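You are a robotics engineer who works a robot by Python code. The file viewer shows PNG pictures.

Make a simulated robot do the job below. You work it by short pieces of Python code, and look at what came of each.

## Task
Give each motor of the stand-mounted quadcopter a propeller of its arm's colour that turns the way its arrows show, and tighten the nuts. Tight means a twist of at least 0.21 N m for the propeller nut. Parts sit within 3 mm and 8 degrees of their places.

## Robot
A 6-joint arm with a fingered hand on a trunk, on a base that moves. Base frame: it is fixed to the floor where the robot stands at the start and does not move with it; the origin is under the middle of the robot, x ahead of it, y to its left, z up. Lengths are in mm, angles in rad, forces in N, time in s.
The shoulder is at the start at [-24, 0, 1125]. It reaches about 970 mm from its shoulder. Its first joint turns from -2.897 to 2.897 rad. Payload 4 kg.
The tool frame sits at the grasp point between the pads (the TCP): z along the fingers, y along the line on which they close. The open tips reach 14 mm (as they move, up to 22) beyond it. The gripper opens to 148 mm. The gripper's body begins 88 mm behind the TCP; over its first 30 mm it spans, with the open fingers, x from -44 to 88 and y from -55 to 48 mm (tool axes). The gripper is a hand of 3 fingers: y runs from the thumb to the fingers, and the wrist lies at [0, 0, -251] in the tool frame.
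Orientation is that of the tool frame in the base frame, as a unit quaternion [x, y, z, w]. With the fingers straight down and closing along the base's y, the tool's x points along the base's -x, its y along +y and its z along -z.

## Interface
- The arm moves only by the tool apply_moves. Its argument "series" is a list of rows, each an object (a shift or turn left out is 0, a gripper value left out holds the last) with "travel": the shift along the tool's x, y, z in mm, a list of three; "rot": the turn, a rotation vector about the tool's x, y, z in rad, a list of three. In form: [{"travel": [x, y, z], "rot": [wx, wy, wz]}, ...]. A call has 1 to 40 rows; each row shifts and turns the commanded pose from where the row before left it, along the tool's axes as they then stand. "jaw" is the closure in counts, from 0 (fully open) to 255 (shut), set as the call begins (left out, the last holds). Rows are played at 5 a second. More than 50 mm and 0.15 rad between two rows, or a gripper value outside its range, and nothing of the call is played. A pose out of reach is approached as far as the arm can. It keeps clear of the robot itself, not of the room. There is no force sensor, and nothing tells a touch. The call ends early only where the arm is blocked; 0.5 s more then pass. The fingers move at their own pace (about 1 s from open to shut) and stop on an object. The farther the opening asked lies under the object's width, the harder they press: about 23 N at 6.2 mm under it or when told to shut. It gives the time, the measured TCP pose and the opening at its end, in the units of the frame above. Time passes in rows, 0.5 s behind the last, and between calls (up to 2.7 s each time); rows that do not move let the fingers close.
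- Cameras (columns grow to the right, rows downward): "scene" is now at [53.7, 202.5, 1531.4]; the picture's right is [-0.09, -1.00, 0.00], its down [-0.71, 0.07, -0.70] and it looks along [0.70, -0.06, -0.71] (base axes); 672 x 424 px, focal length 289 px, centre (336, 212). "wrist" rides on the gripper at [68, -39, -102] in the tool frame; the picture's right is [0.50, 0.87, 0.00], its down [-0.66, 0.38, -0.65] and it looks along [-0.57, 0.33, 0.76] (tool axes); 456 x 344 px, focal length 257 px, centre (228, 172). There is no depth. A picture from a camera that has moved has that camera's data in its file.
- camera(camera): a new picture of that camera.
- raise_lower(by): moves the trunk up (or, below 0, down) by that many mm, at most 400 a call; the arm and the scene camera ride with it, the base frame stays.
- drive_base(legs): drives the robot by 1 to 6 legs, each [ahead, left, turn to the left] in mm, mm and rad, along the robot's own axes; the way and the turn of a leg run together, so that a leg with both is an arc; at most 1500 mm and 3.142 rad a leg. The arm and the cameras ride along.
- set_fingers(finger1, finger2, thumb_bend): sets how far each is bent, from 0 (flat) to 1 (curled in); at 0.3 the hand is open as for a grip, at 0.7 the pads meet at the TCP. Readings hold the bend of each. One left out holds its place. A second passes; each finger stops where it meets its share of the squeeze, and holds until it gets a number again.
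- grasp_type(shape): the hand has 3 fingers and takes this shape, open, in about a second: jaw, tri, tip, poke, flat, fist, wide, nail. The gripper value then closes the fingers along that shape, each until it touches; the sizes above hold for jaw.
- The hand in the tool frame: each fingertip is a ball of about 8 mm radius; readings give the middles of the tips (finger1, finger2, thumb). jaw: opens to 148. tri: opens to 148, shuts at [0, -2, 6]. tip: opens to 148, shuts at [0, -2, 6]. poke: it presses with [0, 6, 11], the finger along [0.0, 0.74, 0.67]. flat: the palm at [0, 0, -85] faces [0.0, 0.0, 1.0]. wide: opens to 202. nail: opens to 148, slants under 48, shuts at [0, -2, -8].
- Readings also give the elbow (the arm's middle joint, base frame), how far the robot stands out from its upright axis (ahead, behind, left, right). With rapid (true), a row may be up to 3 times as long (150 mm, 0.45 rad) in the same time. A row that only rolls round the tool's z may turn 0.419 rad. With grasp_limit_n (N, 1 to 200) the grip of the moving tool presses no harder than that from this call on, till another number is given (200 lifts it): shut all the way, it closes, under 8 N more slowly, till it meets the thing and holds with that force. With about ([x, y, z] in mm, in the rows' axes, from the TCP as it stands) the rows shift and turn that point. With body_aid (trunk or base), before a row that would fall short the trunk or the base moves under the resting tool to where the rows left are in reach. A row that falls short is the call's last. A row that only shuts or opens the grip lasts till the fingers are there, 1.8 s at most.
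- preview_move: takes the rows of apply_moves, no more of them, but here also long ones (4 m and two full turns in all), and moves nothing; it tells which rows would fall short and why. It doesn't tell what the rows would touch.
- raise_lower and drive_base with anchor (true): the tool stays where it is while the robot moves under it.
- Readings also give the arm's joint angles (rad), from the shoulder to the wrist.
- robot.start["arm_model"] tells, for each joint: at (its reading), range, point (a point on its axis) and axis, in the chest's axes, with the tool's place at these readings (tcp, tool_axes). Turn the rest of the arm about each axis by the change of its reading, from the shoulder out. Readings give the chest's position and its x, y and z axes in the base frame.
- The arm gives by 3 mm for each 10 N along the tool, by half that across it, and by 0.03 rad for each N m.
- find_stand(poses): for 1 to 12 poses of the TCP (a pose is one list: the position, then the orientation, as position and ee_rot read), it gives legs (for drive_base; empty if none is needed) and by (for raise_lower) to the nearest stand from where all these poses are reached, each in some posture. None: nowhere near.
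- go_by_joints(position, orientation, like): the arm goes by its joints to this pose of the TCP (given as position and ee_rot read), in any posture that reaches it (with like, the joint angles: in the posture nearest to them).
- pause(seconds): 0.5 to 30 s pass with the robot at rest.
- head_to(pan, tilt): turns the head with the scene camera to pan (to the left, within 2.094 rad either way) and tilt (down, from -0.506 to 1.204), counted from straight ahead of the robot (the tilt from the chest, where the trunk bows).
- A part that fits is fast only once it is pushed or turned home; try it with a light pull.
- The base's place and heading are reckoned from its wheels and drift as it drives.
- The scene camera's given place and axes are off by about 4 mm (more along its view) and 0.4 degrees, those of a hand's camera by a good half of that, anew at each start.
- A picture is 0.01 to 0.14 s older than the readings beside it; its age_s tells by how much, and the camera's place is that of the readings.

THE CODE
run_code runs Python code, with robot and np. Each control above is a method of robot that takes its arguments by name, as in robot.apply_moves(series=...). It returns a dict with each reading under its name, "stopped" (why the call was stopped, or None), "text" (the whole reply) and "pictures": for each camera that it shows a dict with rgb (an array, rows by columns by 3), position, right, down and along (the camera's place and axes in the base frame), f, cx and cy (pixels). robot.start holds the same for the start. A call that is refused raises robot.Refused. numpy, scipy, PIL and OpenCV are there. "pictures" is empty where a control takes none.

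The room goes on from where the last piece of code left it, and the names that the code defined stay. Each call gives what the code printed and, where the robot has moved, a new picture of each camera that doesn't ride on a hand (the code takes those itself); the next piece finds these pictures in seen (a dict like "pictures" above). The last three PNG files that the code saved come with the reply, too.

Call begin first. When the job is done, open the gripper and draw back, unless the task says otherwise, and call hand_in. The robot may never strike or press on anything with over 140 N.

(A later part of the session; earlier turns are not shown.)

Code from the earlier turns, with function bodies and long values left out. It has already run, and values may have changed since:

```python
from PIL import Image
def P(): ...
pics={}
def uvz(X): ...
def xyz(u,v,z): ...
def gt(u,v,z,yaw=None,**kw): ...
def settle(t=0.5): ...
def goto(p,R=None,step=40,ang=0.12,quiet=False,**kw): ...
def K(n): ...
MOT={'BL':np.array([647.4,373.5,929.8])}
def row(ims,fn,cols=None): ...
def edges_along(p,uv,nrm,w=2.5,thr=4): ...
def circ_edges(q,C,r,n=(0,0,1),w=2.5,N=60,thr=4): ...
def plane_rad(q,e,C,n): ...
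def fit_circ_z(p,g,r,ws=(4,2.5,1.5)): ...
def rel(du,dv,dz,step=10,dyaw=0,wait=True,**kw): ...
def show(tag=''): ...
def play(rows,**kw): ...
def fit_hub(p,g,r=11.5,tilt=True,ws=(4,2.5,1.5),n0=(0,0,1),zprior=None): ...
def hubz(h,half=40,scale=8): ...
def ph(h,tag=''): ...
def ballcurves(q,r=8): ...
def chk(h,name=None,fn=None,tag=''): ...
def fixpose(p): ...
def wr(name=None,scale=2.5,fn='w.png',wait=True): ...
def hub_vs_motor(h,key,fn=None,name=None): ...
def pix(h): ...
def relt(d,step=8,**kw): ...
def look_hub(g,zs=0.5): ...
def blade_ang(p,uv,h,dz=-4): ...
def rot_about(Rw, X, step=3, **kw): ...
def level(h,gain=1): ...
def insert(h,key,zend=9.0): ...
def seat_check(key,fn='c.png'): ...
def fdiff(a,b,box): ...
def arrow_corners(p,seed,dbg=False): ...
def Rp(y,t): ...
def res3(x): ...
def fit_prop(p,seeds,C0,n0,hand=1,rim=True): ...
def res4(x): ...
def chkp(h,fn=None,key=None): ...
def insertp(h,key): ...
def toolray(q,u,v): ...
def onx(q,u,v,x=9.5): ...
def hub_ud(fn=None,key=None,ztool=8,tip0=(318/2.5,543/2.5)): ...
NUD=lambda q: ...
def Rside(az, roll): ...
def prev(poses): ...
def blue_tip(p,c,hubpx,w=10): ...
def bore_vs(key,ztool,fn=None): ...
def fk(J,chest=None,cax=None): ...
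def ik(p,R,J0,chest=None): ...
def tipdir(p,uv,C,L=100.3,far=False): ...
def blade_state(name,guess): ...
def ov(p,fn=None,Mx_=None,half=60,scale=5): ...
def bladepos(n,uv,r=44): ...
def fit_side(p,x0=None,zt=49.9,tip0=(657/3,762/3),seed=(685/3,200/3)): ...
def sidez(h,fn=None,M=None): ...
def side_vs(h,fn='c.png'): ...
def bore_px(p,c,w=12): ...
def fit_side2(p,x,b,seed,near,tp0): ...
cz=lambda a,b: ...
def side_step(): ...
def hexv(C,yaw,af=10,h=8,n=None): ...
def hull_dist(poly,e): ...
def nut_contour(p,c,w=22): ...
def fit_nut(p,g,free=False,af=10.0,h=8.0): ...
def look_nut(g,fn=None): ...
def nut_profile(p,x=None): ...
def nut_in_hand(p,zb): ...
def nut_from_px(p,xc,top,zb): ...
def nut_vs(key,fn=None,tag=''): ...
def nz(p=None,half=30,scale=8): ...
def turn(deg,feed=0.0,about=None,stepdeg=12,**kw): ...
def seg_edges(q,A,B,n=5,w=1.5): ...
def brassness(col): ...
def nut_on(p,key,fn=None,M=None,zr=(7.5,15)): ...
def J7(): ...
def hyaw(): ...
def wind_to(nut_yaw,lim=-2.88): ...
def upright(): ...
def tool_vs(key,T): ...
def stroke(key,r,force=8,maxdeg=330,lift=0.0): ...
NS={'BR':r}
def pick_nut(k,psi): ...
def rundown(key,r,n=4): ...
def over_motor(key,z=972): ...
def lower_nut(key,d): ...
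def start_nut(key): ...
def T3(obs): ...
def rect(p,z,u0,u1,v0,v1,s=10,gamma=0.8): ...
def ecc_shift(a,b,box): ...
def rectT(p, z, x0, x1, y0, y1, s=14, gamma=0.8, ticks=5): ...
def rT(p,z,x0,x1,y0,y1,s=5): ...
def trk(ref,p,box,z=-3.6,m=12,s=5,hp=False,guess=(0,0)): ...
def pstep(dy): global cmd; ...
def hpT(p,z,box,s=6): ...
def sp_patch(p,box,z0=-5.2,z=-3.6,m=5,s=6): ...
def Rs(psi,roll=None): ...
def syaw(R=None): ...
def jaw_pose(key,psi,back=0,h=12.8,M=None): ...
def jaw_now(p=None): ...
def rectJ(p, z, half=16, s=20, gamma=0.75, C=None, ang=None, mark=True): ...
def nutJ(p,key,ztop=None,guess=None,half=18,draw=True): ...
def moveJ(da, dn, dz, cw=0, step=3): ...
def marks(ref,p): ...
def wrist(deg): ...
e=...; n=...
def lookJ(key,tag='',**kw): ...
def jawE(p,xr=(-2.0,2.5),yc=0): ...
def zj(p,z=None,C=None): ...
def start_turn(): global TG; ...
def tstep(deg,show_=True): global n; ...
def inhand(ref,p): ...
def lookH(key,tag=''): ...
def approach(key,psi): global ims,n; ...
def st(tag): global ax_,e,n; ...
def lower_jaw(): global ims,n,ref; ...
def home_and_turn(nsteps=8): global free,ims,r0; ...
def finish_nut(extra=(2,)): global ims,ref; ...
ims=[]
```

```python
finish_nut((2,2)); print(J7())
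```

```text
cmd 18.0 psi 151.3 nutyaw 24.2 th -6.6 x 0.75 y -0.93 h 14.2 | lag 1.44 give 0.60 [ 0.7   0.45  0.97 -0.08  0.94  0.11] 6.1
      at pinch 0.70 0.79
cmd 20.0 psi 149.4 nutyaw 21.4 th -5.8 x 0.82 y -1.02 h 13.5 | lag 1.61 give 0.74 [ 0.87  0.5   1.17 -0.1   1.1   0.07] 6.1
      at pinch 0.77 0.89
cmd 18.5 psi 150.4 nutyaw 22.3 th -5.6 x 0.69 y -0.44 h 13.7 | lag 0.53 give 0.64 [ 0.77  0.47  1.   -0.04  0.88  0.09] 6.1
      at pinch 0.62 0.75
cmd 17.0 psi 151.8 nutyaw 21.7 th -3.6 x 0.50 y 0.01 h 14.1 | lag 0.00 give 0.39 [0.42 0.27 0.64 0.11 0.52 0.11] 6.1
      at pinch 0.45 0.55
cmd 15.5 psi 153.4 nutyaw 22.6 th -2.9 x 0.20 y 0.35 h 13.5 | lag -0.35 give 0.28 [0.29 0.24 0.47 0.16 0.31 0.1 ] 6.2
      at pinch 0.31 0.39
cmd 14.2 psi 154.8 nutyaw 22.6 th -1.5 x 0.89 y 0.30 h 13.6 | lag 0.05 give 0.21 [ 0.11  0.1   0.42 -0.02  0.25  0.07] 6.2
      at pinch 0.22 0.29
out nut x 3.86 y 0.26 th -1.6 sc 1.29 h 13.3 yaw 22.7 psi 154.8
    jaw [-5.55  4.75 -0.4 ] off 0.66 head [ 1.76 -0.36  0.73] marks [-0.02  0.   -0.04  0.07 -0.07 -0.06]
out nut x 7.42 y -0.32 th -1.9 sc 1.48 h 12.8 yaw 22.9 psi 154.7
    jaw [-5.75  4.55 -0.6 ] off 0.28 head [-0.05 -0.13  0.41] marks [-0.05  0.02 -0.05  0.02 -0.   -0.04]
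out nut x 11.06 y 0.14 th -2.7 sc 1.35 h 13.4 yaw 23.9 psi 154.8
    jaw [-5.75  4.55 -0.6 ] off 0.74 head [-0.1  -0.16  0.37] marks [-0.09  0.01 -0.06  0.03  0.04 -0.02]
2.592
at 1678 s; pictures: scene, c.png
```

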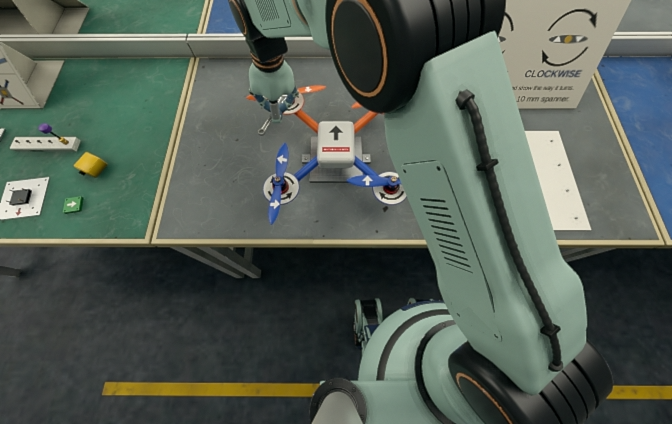

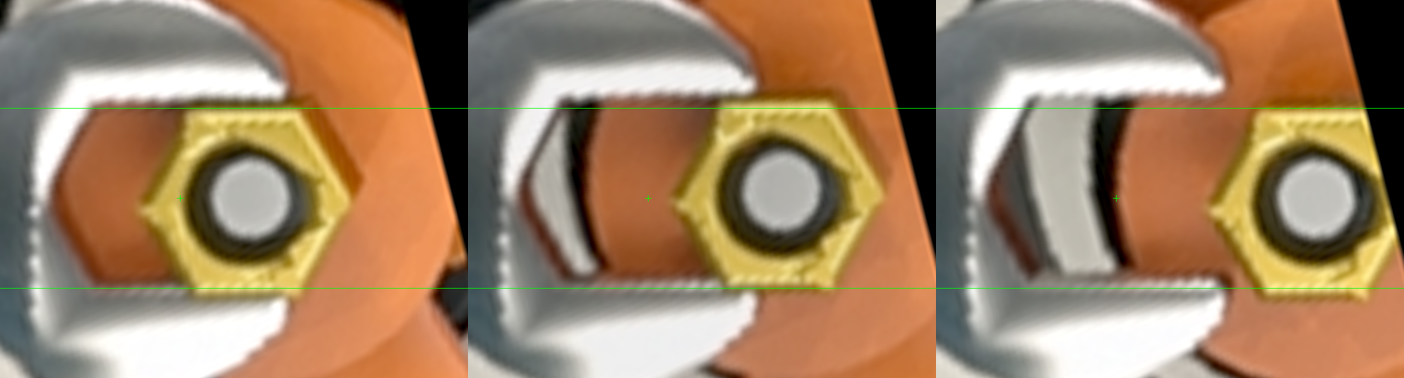

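```python
moveJ(0,0,12,step=4); moveJ(0,0,55,step=10); p=wr('afterOL',fn=None)
rectT(p,-3.6,-85,70,-25,10,s=10).save('d.png')
JT=np.array([55.6,-11.7,-1.9]); JA=16.6
key='OR'
print(prev([jaw_pose(key,-155,back=1,h=75),jaw_pose(key,-155,back=12,h=13),jaw_pose(key,-177,back=0,h=13)]))
approach(key,-155)
```

```text
(4, 'every row is in reach\nfingertips at the last pose, as now bent (base frame): [[798.0, 314.0, 948.0], [787.0, 311.0, 948.0], [786.0, 332.0, 949.0]]')
at [ 853.19   82.53 1002.1 ] err [-2.19 -0.9   0.02] ang [-0.18 -0.17  0.02] t 1686.8
at [857.5   83.56 952.4 ] err [2.12 0.13 0.32] ang [-0.18 -0.17  0.02] t 1689.5
 nut x 0.87 y -2.89 th 0.0 sc 1.02 h 25.9 yaw 11.5 psi -155.1
 nut x 1.06 y 0.45 th -0.9 sc 1.50 h 20.6 yaw 12.5 psi -155.1
1.134 [-5.15  5.15  0.  ]
at 1691 s; pictures: scene, d.png, c.png, w.png
```

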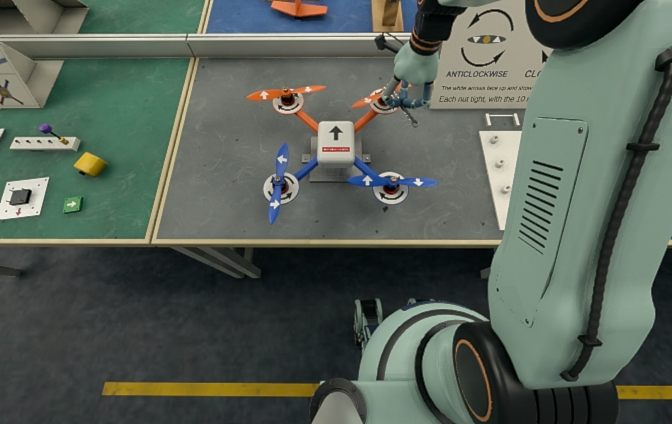

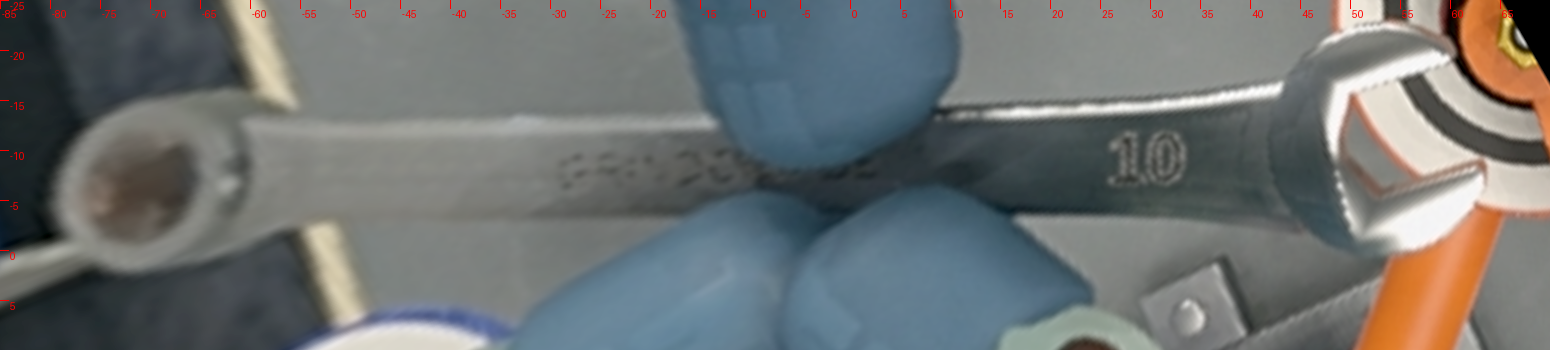

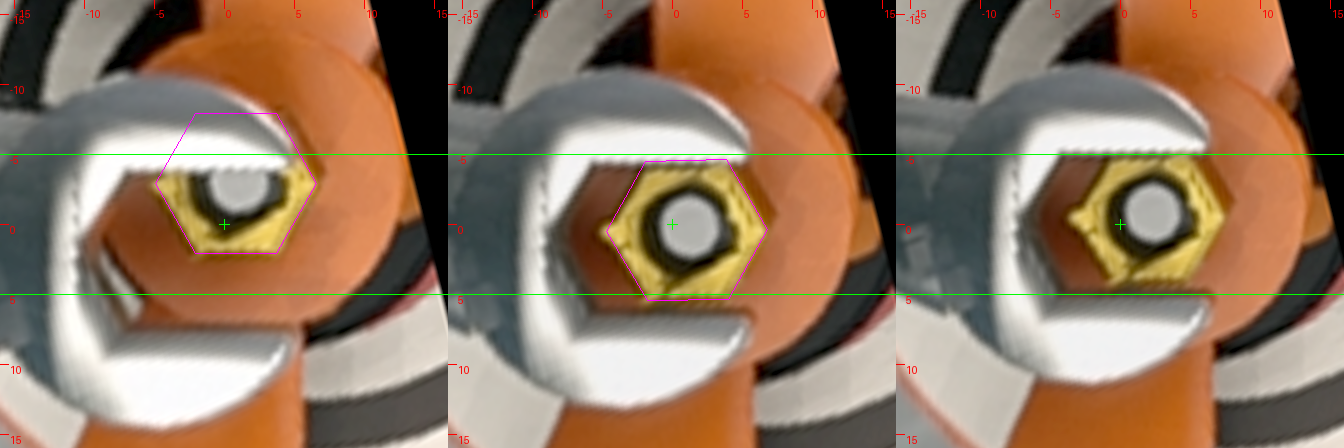

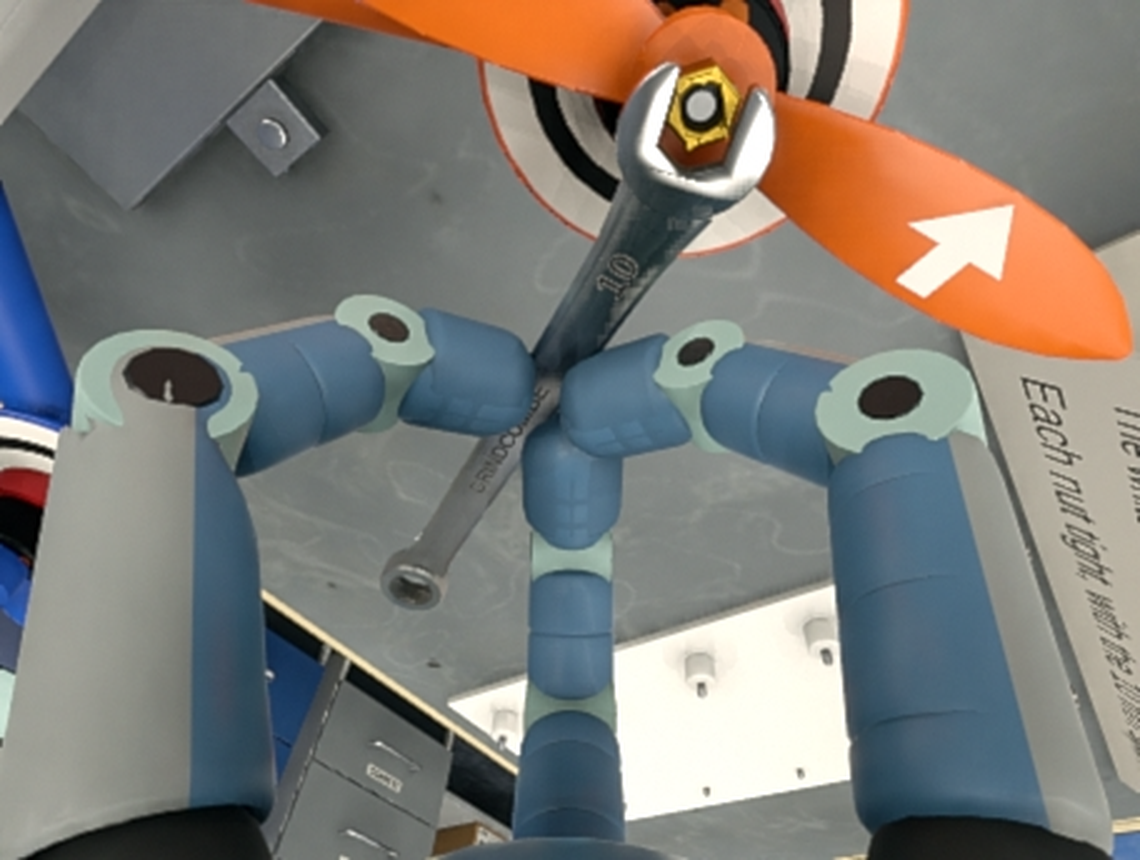

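```python
moveJ(0,0.2,0.7); lower_jaw()
```

```text
nut x 11.86 y 0.81 th -0.8 sc 1.18 h 17.6 yaw 12.7 psi -154.7
low nut x 11.04 y -0.07 th -0.5 sc 1.38 h 14.0 yaw 12.6 psi -154.5
    jaw [-5.1   5.2   0.05] off -0.12 head [-0.   -0.    0.99] marks [ 0.    0.   -0.01  0.01 -0.03  0.  ]
near nut x 10.31 y -0.76 th 1.5 sc 1.49 h 12.4 yaw 10.6 psi -154.6
    jaw [-5.15  5.15  0.  ] off -0.76 head [-0.17 -0.01  0.95] marks [ 0.02  0.03 -0.01  0.03 -0.06 -0.01]
at 1697 s; pictures: scene, c.png
```

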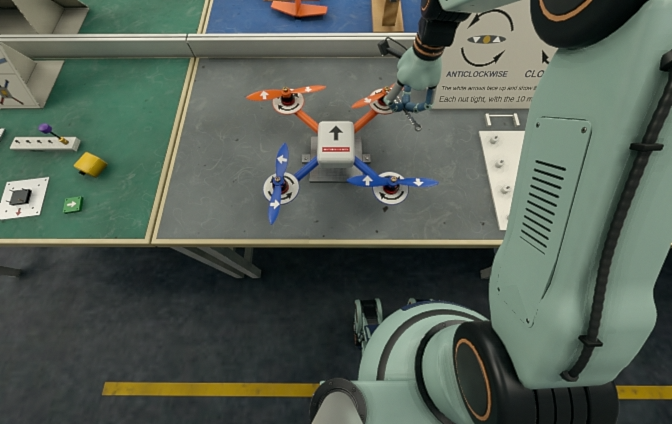

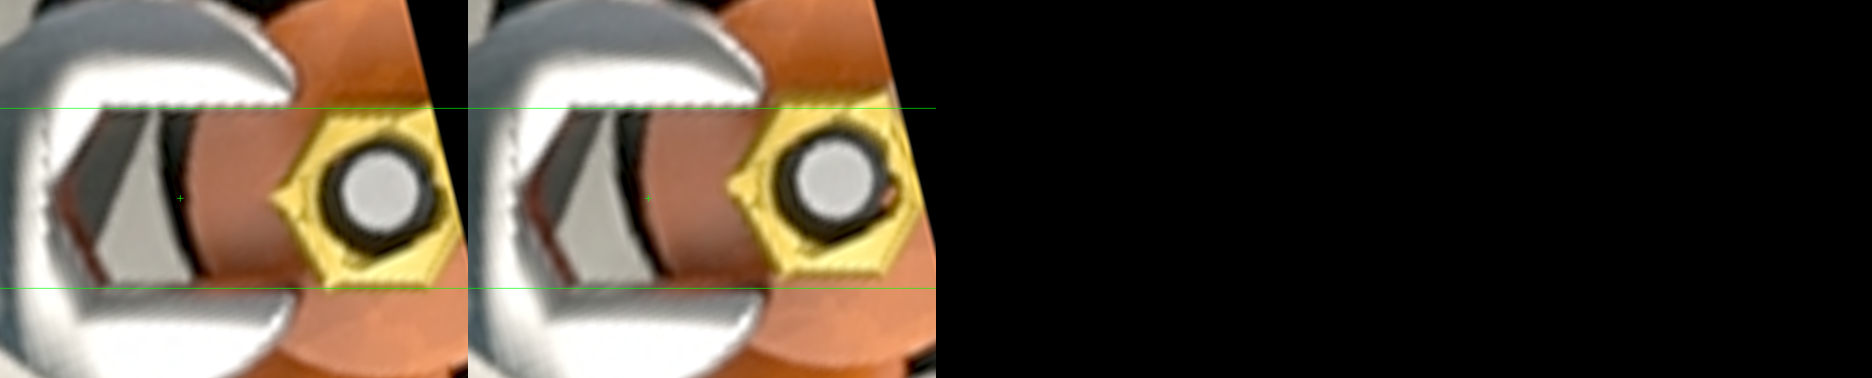

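```python
ims=[]; moveJ(0,-1.0,0); st('a')
off=n['y']-e[2]-0.3
if abs(off)>0.3: moveJ(0,off,0); st('b')
row(ims,'c.png',2)
```

```text
a nut x 10.38 y 0.69 th 0.9 sc 1.49 h 14.6 yaw 11.1 psi -154.6
    jaw [-5.15  5.15  0.  ] off 0.69 head [-0.09 -0.    0.98] marks [ 0.01 -0.01  0.01 -0.01 -0.01 -0.  ]
b nut x 10.39 y 0.68 th 0.9 sc 1.50 h 14.5 yaw 11.1 psi -154.6
    jaw [-5.15  5.15  0.  ] off 0.68 head [-0.09 -0.    0.98] marks [-0.01 -0.03 -0.02 -0.01 -0.01  0.01]
at 1699 s; pictures: scene, c.png
```

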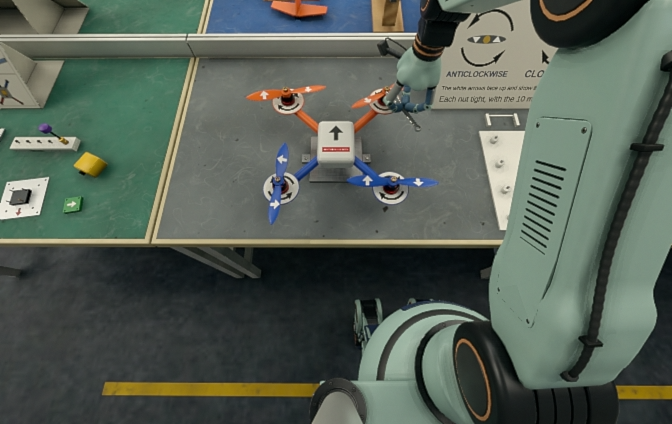

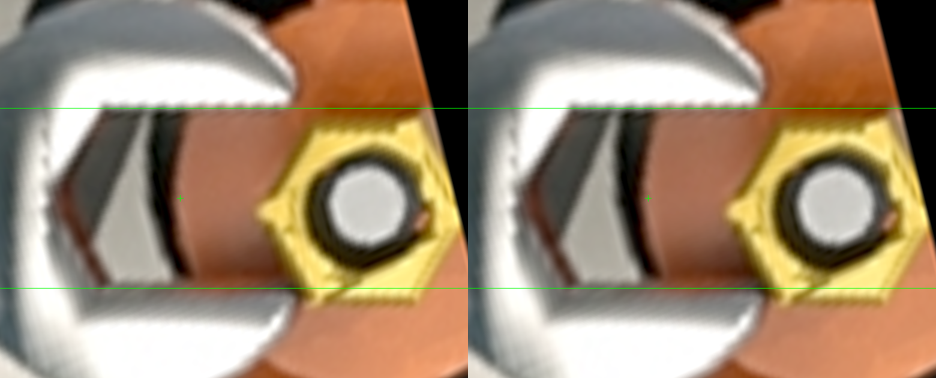

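```python
ims=[]; moveJ(0.9,0,0); st('a')
off=n['y']-e[2]-0.3
moveJ(n['x']-8.5,off if abs(off)>0.3 else 0,0); st('b')
row(ims,'c.png',2)
```

```text
a nut x 9.77 y 0.01 th 1.0 sc 1.46 h 13.1 yaw 10.9 psi -154.7
    jaw [-5.25  5.05 -0.1 ] off 0.11 head [-0.18 -0.11  0.91] marks [-0.01 -0.01 -0.01 -0.03 -0.12  0.02]
b nut x 9.43 y 0.77 th 0.7 sc 1.42 h 13.9 yaw 11.3 psi -154.5
    jaw [-4.8   5.5   0.35] off 0.42 head [-0.29  0.36  0.91] marks [ 0.03 -0.02 -0.1   0.19 -0.15  0.08]
at 1701 s; pictures: scene, c.png
```

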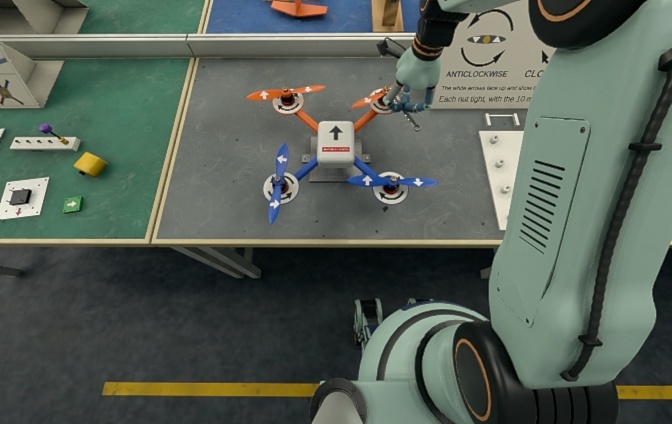

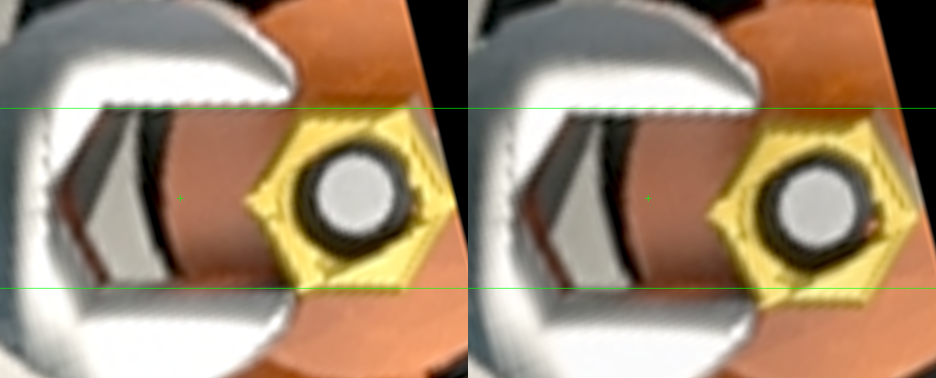

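```python
ims=[]; wrist(0.7); st('w'); wrist(0.7); st('w'); moveJ(0.7,0,0); st('a'); row(ims,'c.png',3)
```

```text
w nut x 9.67 y -0.04 th 0.3 sc 1.44 h 13.6 yaw 11.3 psi -155.0
    jaw [-5.45  4.85 -0.3 ] off 0.26 head [-0.28 -0.26  0.91] marks [-0.03 -0.02 -0.14  0.01 -0.11  0.06]
w nut x 8.75 y -1.14 th -1.4 sc 1.42 h 12.5 yaw 12.4 psi -155.7
    jaw [-6.65  3.65 -1.5 ] off 0.36 head [-0.17 -1.39  0.82] marks [-0.34 -0.19 -0.28 -0.46 -0.04 -0.08]
a nut x 7.71 y -0.89 th -0.8 sc 1.50 h 13.4 yaw 11.9 psi -155.6
    jaw [-6.45  3.85 -1.3 ] off 0.41 head [-0.11 -1.19  0.78] marks [-0.34 -0.2  -0.33 -0.38 -0.13 -0.11]
at 1704 s; pictures: scene, c.png
```

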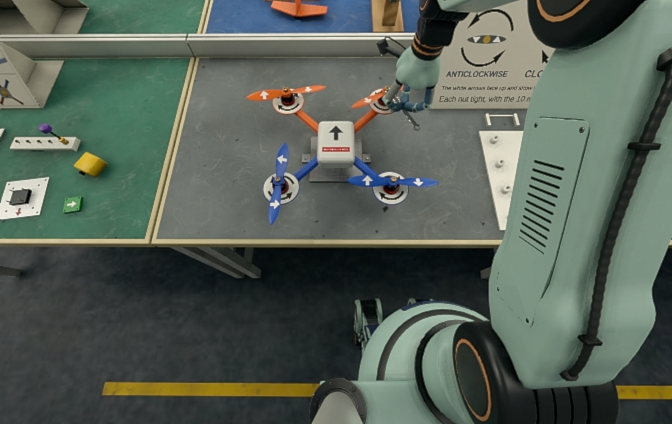

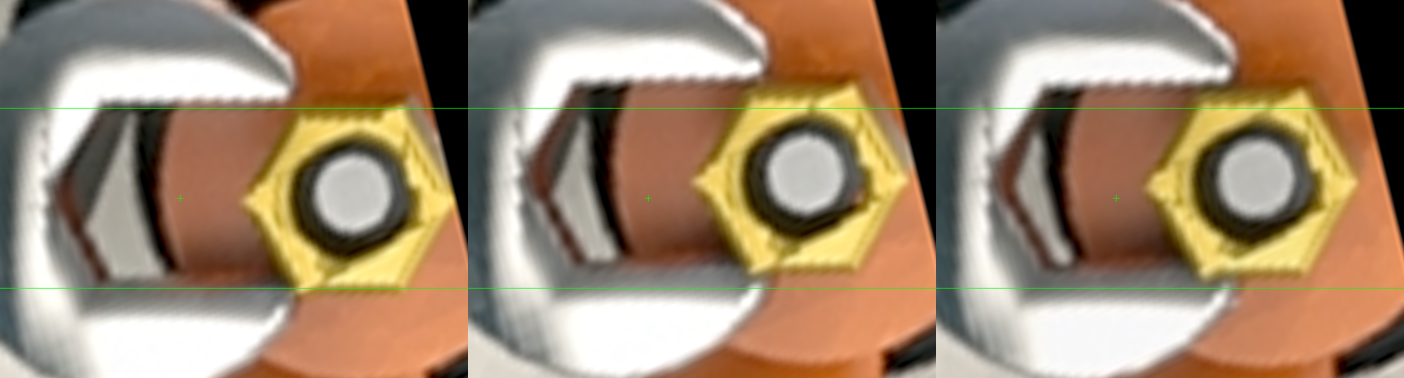

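```python
moveJ(1.5,0,0); wrist(-1.0); ims=[]; st('b'); home_and_turn(8)
```

```text
b nut x 6.18 y 0.05 th 0.4 sc 1.43 h 13.2 yaw 11.3 psi -154.9
    jaw [-5.6   4.7  -0.45] off 0.50 head [-0.25 -0.33  0.73] marks [-0.29 -0.15 -0.37 -0.15 -0.2  -0.07]
in nut x 3.39 y 0.06 th 0.5 sc 1.34 h 13.4 yaw 11.2 psi -154.9
    jaw [-5.6   4.7  -0.45] off 0.51 head [-0.09 -0.23  0.65] marks [-0.3  -0.16 -0.35 -0.15 -0.2  -0.05]
home nut x 0.66 y 0.17 th -0.2 sc 1.17 h 14.0 yaw 11.9 psi -154.9
    jaw [-5.7   4.6  -0.55] off 0.72 head [-0.06 -0.22  0.66] marks [-0.34 -0.22 -0.33 -0.18 -0.2  -0.06]
cmd 2.0 psi -156.5 nutyaw 12.0 th -2.0 x 0.50 y 0.25 h 13.1 | lag 0.25 give 0.09 [ 0.12  0.07  0.14  0.07  0.   -0.05] 6.2
      turned -0.1 at pinch 0.13 0.08
cmd 4.0 psi -158.5 nutyaw 11.5 th -3.4 x 0.45 y 0.23 h 13.6 | lag 0.22 give 0.26 [ 0.25  0.19  0.45  0.16  0.2  -0.12] 6.3
      turned 0.5 at pinch 0.34 0.34
cmd 6.0 psi -160.7 nutyaw 10.1 th -4.2 x 0.54 y 0.10 h 13.1 | lag 0.25 give 0.32 [ 0.29  0.22  0.58  0.16  0.34 -0.03] 6.3
      turned 1.8 at pinch 0.41 0.42
cmd 8.0 psi -162.6 nutyaw 9.1 th -5.1 x 0.59 y -0.21 h 14.0 | lag 0.58 give 0.41 [ 0.38  0.27  0.72  0.13  0.46 -0.03] 6.3
      turned 2.8 at pinch 0.48 0.50
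cmd 10.0 psi -164.6 nutyaw 6.2 th -4.3 x 0.66 y -0.47 h 12.9 | lag 0.85 give 0.46 [0.43 0.29 0.82 0.06 0.54 0.  ] 6.3
      turned 5.7 at pinch 0.59 0.60
cmd 12.0 psi -166.7 nutyaw 4.5 th -4.6 x 0.59 y -0.01 h 13.9 | lag 0.35 give 0.56 [ 0.59  0.39  0.95  0.17  0.34 -0.08] 6.3
      turned 7.4 at pinch 0.62 0.67
cmd 14.0 psi -168.6 nutyaw 2.7 th -4.7 x 0.74 y -0.44 h 14.6 | lag 0.86 give 0.71 [0.74 0.46 1.2  0.04 0.67 0.01] 6.2
      turned 9.2 at pinch 0.71 0.76
cmd 16.0 psi -170.7 nutyaw 0.9 th -4.9 x 0.73 y -0.40 h 14.1 | lag 0.79 give 0.79 [ 0.93  0.55  1.27  0.1   0.73 -0.04] 6.2
      turned 11.1 at pinch 0.79 0.77
at 1717 s; pictures: scene, c.png, w.png
```

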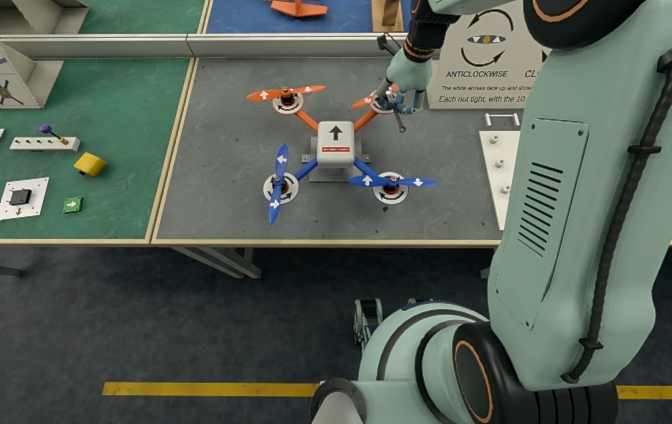

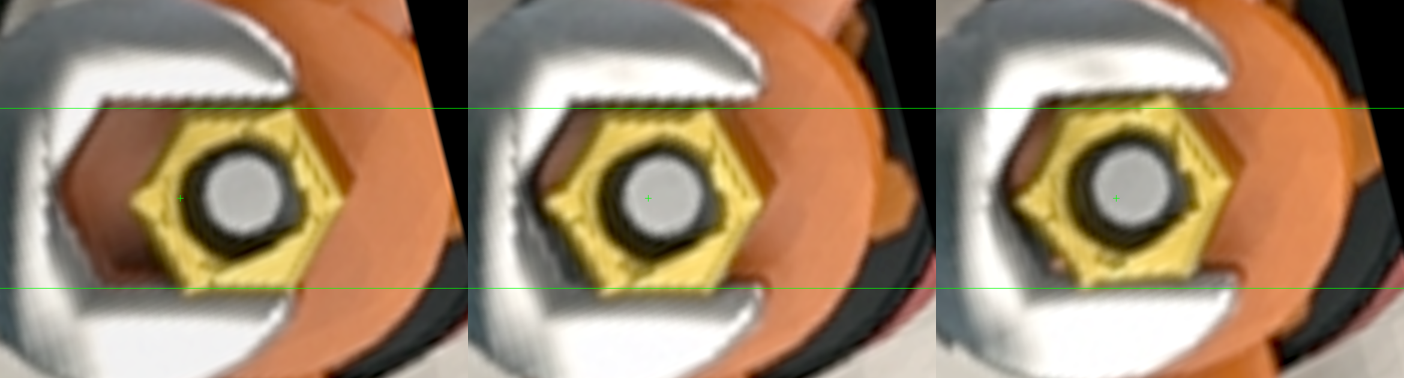

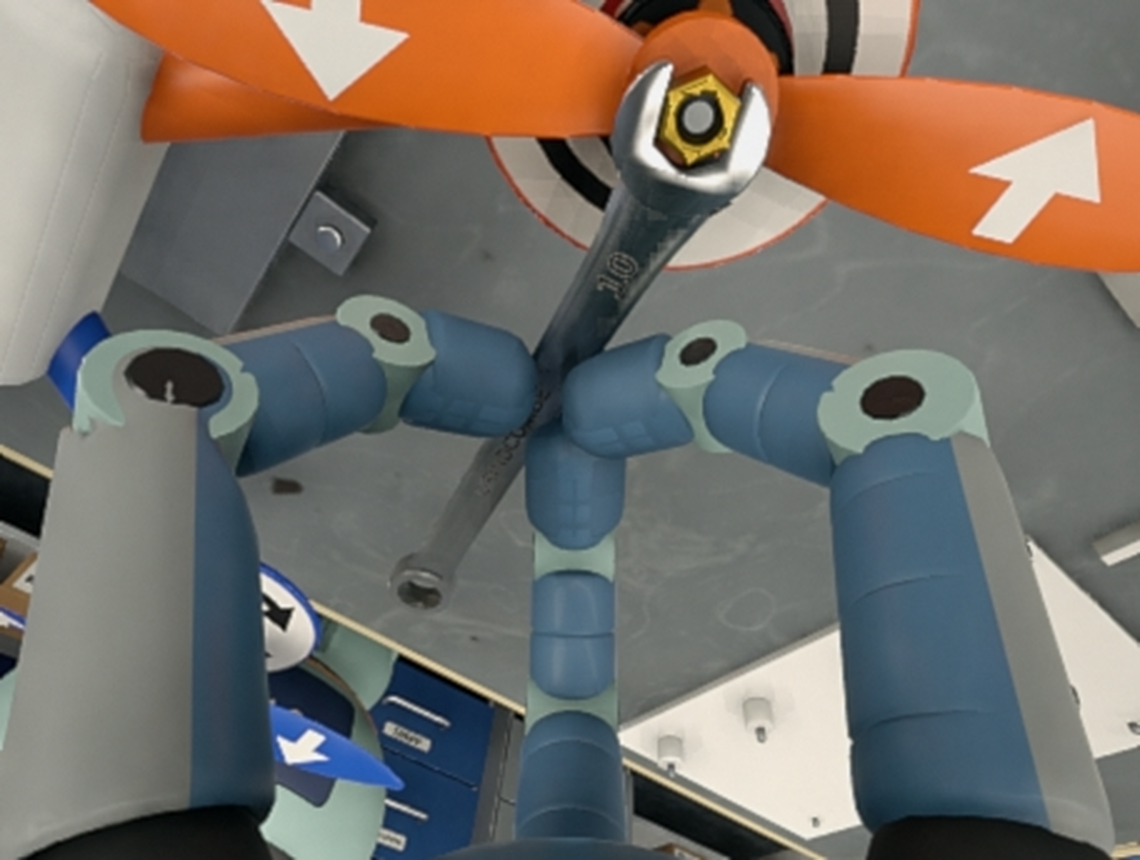

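```python
finish_nut((2,))
```

```text
cmd 18.0 psi -172.7 nutyaw 59.2 th -5.3 x 0.84 y -0.68 h 13.7 | lag 1.04 give 0.90 [ 1.08  0.63  1.42  0.03  0.92 -0.06] 6.2
      at pinch 0.80 0.87
cmd 16.5 psi -171.3 nutyaw 58.7 th -3.4 x 0.62 y 0.20 h 13.9 | lag 0.04 give 0.79 [ 0.94  0.57  1.26  0.24  0.64 -0.01] 6.2
      at pinch 0.68 0.79
cmd 15.0 psi -169.8 nutyaw 59.7 th -2.9 x 0.57 y 0.64 h 13.9 | lag -0.38 give 0.64 [ 0.71  0.44  1.06  0.3   0.52 -0.02] 6.2
      at pinch 0.59 0.64
cmd 13.5 psi -168.4 nutyaw 0.2 th -2.0 x 0.14 y 0.74 h 13.7 | lag -0.68 give 0.47 [ 0.53  0.36  0.76  0.33  0.19 -0.  ] 6.2
      at pinch 0.52 0.49
cmd 12.2 psi -167.1 nutyaw 1.1 th -1.6 x 0.67 y 0.64 h 12.9 | lag -0.42 give 0.42 [ 0.45  0.26  0.71  0.27  0.13 -0.01] 6.2
      at pinch 0.42 0.42
out nut x 3.72 y 0.47 th 0.8 sc 1.35 h 14.6 yaw 58.9 psi -167.0
    jaw [-5.2   5.1  -0.05] off 0.52 head [0.23 0.03 0.78] marks [-0.07 -0.05 -0.05 -0.04 -0.01 -0.06]
out nut x 7.86 y 0.32 th -0.4 sc 1.54 h 13.9 yaw 0.0 psi -167.0
    jaw [-5.2   5.1  -0.05] off 0.37 head [-0.02 -0.04  0.59] marks [-0.09 -0.06 -0.07 -0.07 -0.01 -0.06]
out nut x 11.18 y -0.04 th -1.7 sc 1.36 h 13.0 yaw 1.3 psi -167.0
    jaw [-5.25  5.05 -0.1 ] off 0.06 head [-0.04 -0.14  0.64] marks [-0.12 -0.09 -0.04 -0.11 -0.03 -0.02]
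at 1726 s; pictures: scene, c.png
```

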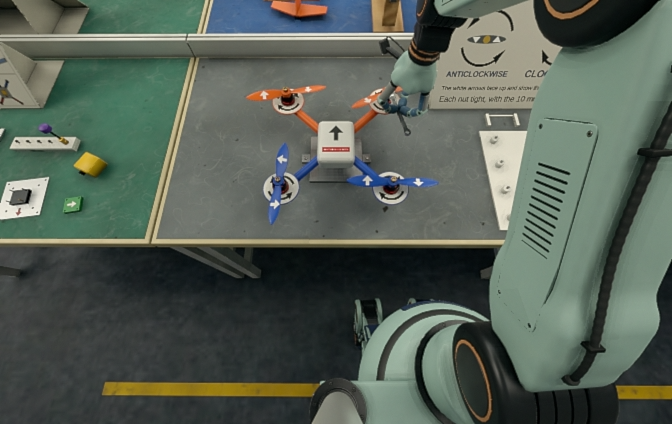

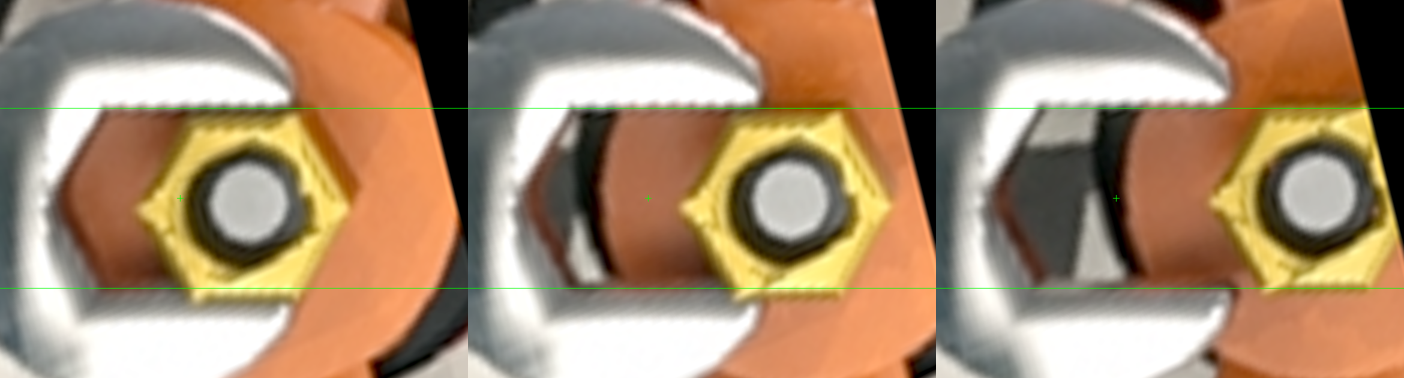

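```python
moveJ(0,0,12,step=4); moveJ(0,0,55,step=10); pz=uvz(P())[2]
goto(xyz(770,-60,pz),Rs(-110),step=14,ang=0.08,quiet=True); print(J7())
goto(xyz(700,-300,960),Rs(-50),step=14,ang=0.08,quiet=True); print(J7())
R=Rs(-1.1); X=xyz(597.6,-460.0,823.2)-R@JT; print(uvz(X))
goto(X+[0,0,70],R,step=14,ang=0.08,quiet=True); goto(X+[0,0,12],R,step=6); print(J7()); p=wr('put0'); show()
```

```text
0.108
-1.377
[ 653.41 -449.58  820.29]
at [ 652.91 -448.63  831.5 ] err [-0.5   0.95 -0.79] ang [ 0.05 -0.08  0.  ] t 1744.0
-2.538
 TCP [ 652.91 -448.63  831.5 ] yaw -1.1 tilt uv [-0.   -4.97] open 6.3 tips [[5.3, 4.6, -8.5], [-6.4, 3.6, -9.6], [0.0, -16.6, -7.9]] t 1744.5
at 1744 s; pictures: scene, w.png
```

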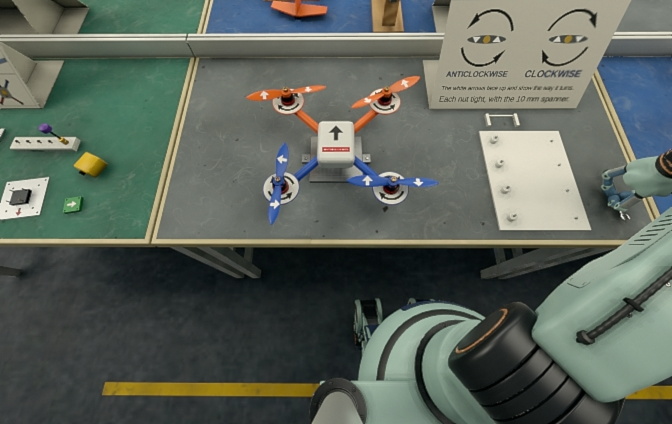

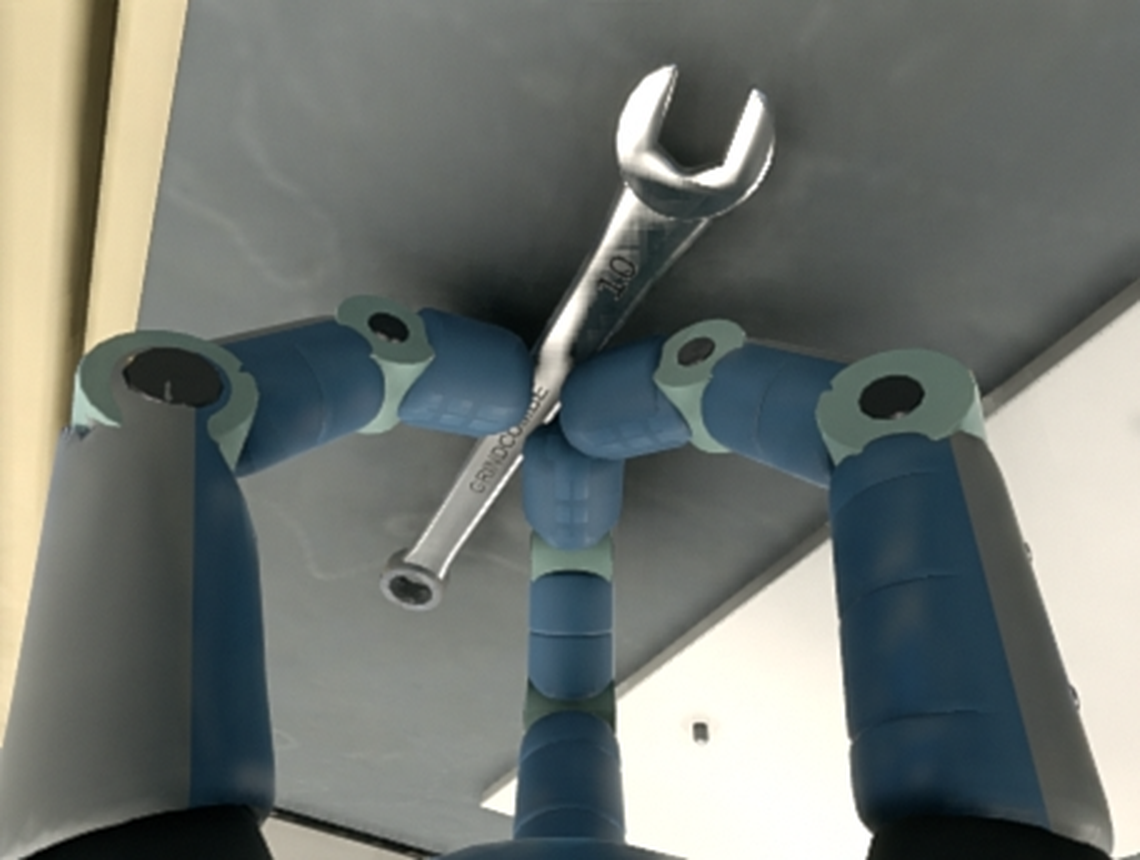

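```python
ref=pics['put0']; rel(0,-0.5,-8,step=3)
for i in range(5):
    rel(0,0,-0.8); p=wr('t',fn=None,wait=False); m=marks(ref,p); c=ecc_shift(ref,p,(152,220,182,245))[0]; print(uvz(P()),m,c)
    if np.abs(m).max()>0.35 or np.abs(c).max()>0.8: break
play([{}]*4,jaw=200); settle(); rel(0,0,24,step=6); p=wr('put1'); show()
row([rect('sp7',823.5,575,740,-478,-442),rect('put1',823.5,575,740,-478,-442)],'c.png',1)
```

```text
[ 653.5  -448.37  822.5 ] [-0.05  0.04  0.01 -0.15 -0.08  0.01] [-0.09 -0.11]
[ 653.5  -448.37  822.6 ] [-0.04  0.02  0.   -0.13 -0.05 -0.01] [-0.11 -0.15]
[ 653.72 -447.91  821.1 ] [-0.08  0.02  0.03 -0.18 -0.09 -0.02] [-0.01 -0.2 ]
[ 654.33 -447.56  820.8 ] [-0.09  0.    0.05 -0.17 -0.04 -0.03] [-0.15 -0.  ]
[ 654.33 -447.56  820.4 ] [-0.18  0.02  0.13 -0.05  0.14  0.02] [-0.09  0.25]
 TCP [ 653.8  -449.18  843.  ] yaw -1.1 tilt uv [-0.02 -5.08] open 32.1 tips [[19.8, 12.2, -7.9], [-21.6, 11.7, -8.0], [0.6, -24.2, -8.3]] t 1755.1
at 1755 s; pictures: scene, w.png, c.png
```

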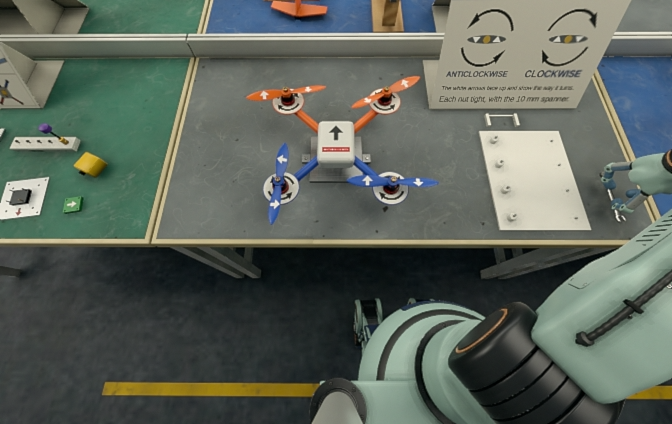

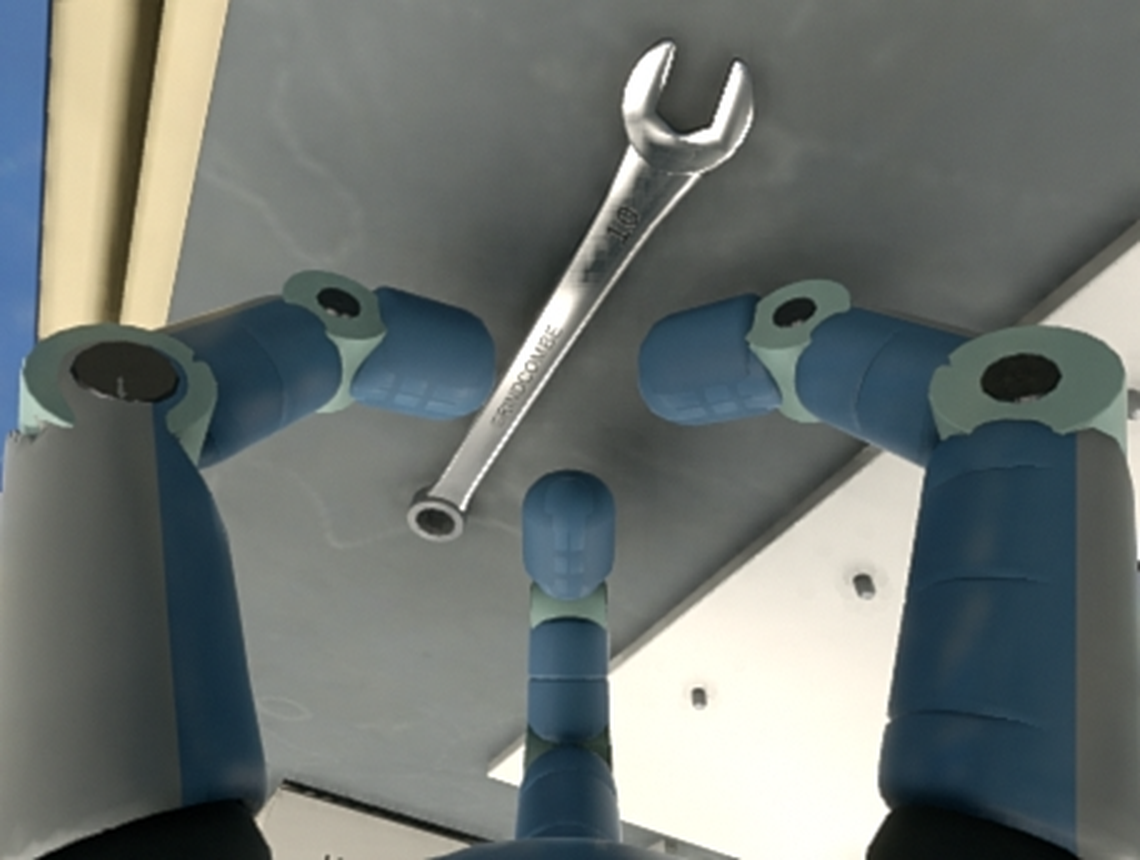

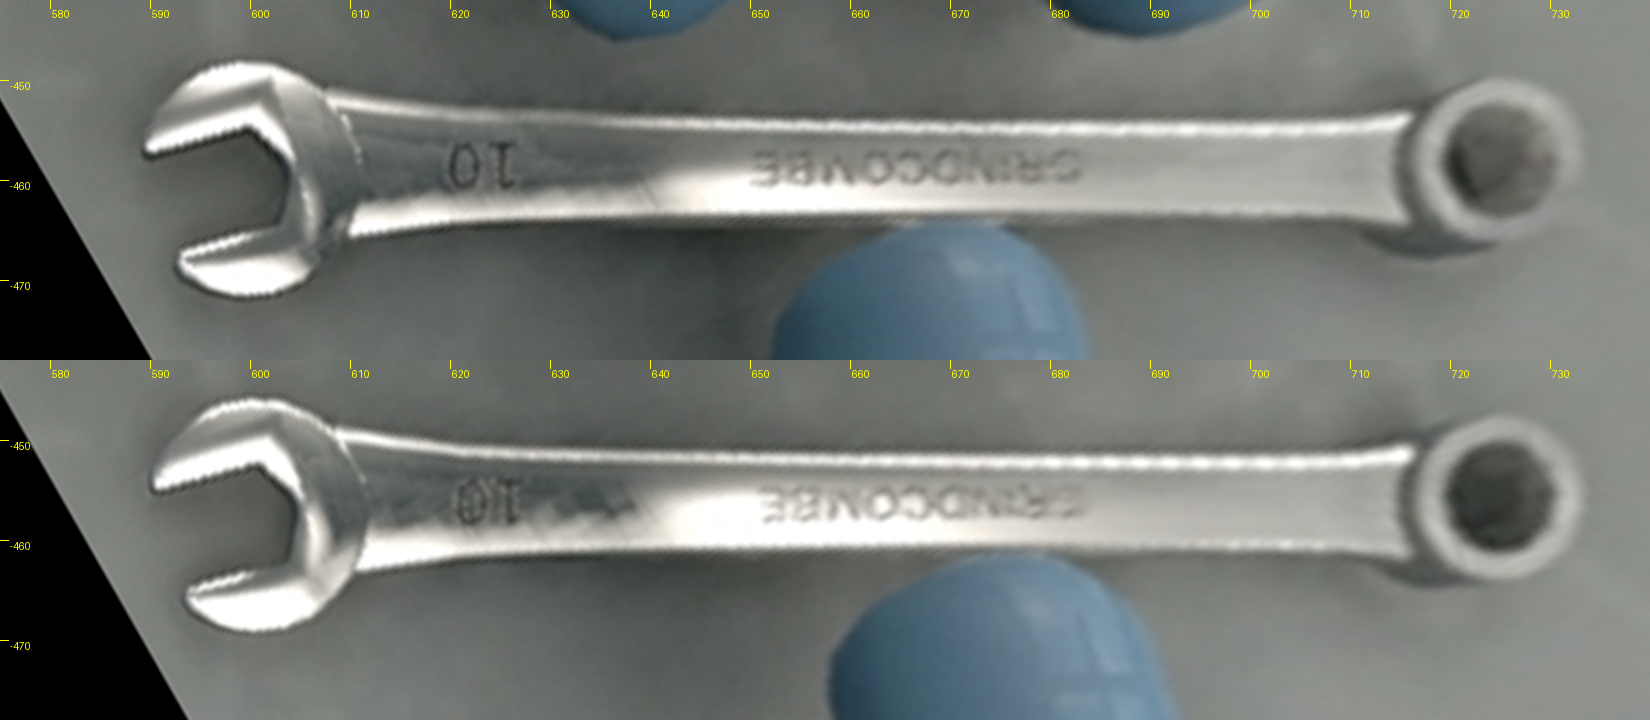

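```python
rel(0,0,150,step=20); play([{}]*2,jaw=120); gt(670,-150,1010,-30,quiet=True); ims=[]; zs=[]
for key in ('BR','OR','OL','BL'):
    M=MOT[key]; gt(M[0],M[1],1010,-30,quiet=True,step=30); gt(M[0],M[1],975,-30,quiet=True,step=12); p=wr('fin'+key,fn=None)
    r=nut_on(p,key); print(key,'after spanner',NS[key].get('tight'),'motor',r['M'])
    ims.append(Image.fromarray(p['rgb']).resize((912,688),Image.BICUBIC)); zs.append(r['im']); rel(0,0,35,step=15)
row(ims,'c.png',2); row(zs,'d.png',4)
```

```text
nut z 9.2 yaw 45 off [-0.   0.1] score 10.0 hand yaw -30.1
BR after spanner 46.5 motor [650.94 122.32 930.01]
nut z 9.4 yaw 0 off [-0.  0.] score 9.6 hand yaw -30.1
OR after spanner 0.02505043361499304 motor [900.11 118.38 930.68]
nut z 9.3 yaw 23 off [-0.   0.1] score 8.7 hand yaw -29.5
OL after spanner 22.917833275303053 motor [904.34 366.71 930.46]
nut z 9.7 yaw 41 off [-0.  0.] score 10.1 hand yaw -30.1
BL after spanner 41.39450131230922 motor [653.43 370.86 930.98]
at 1786 s; pictures: scene, c.png, d.png
```

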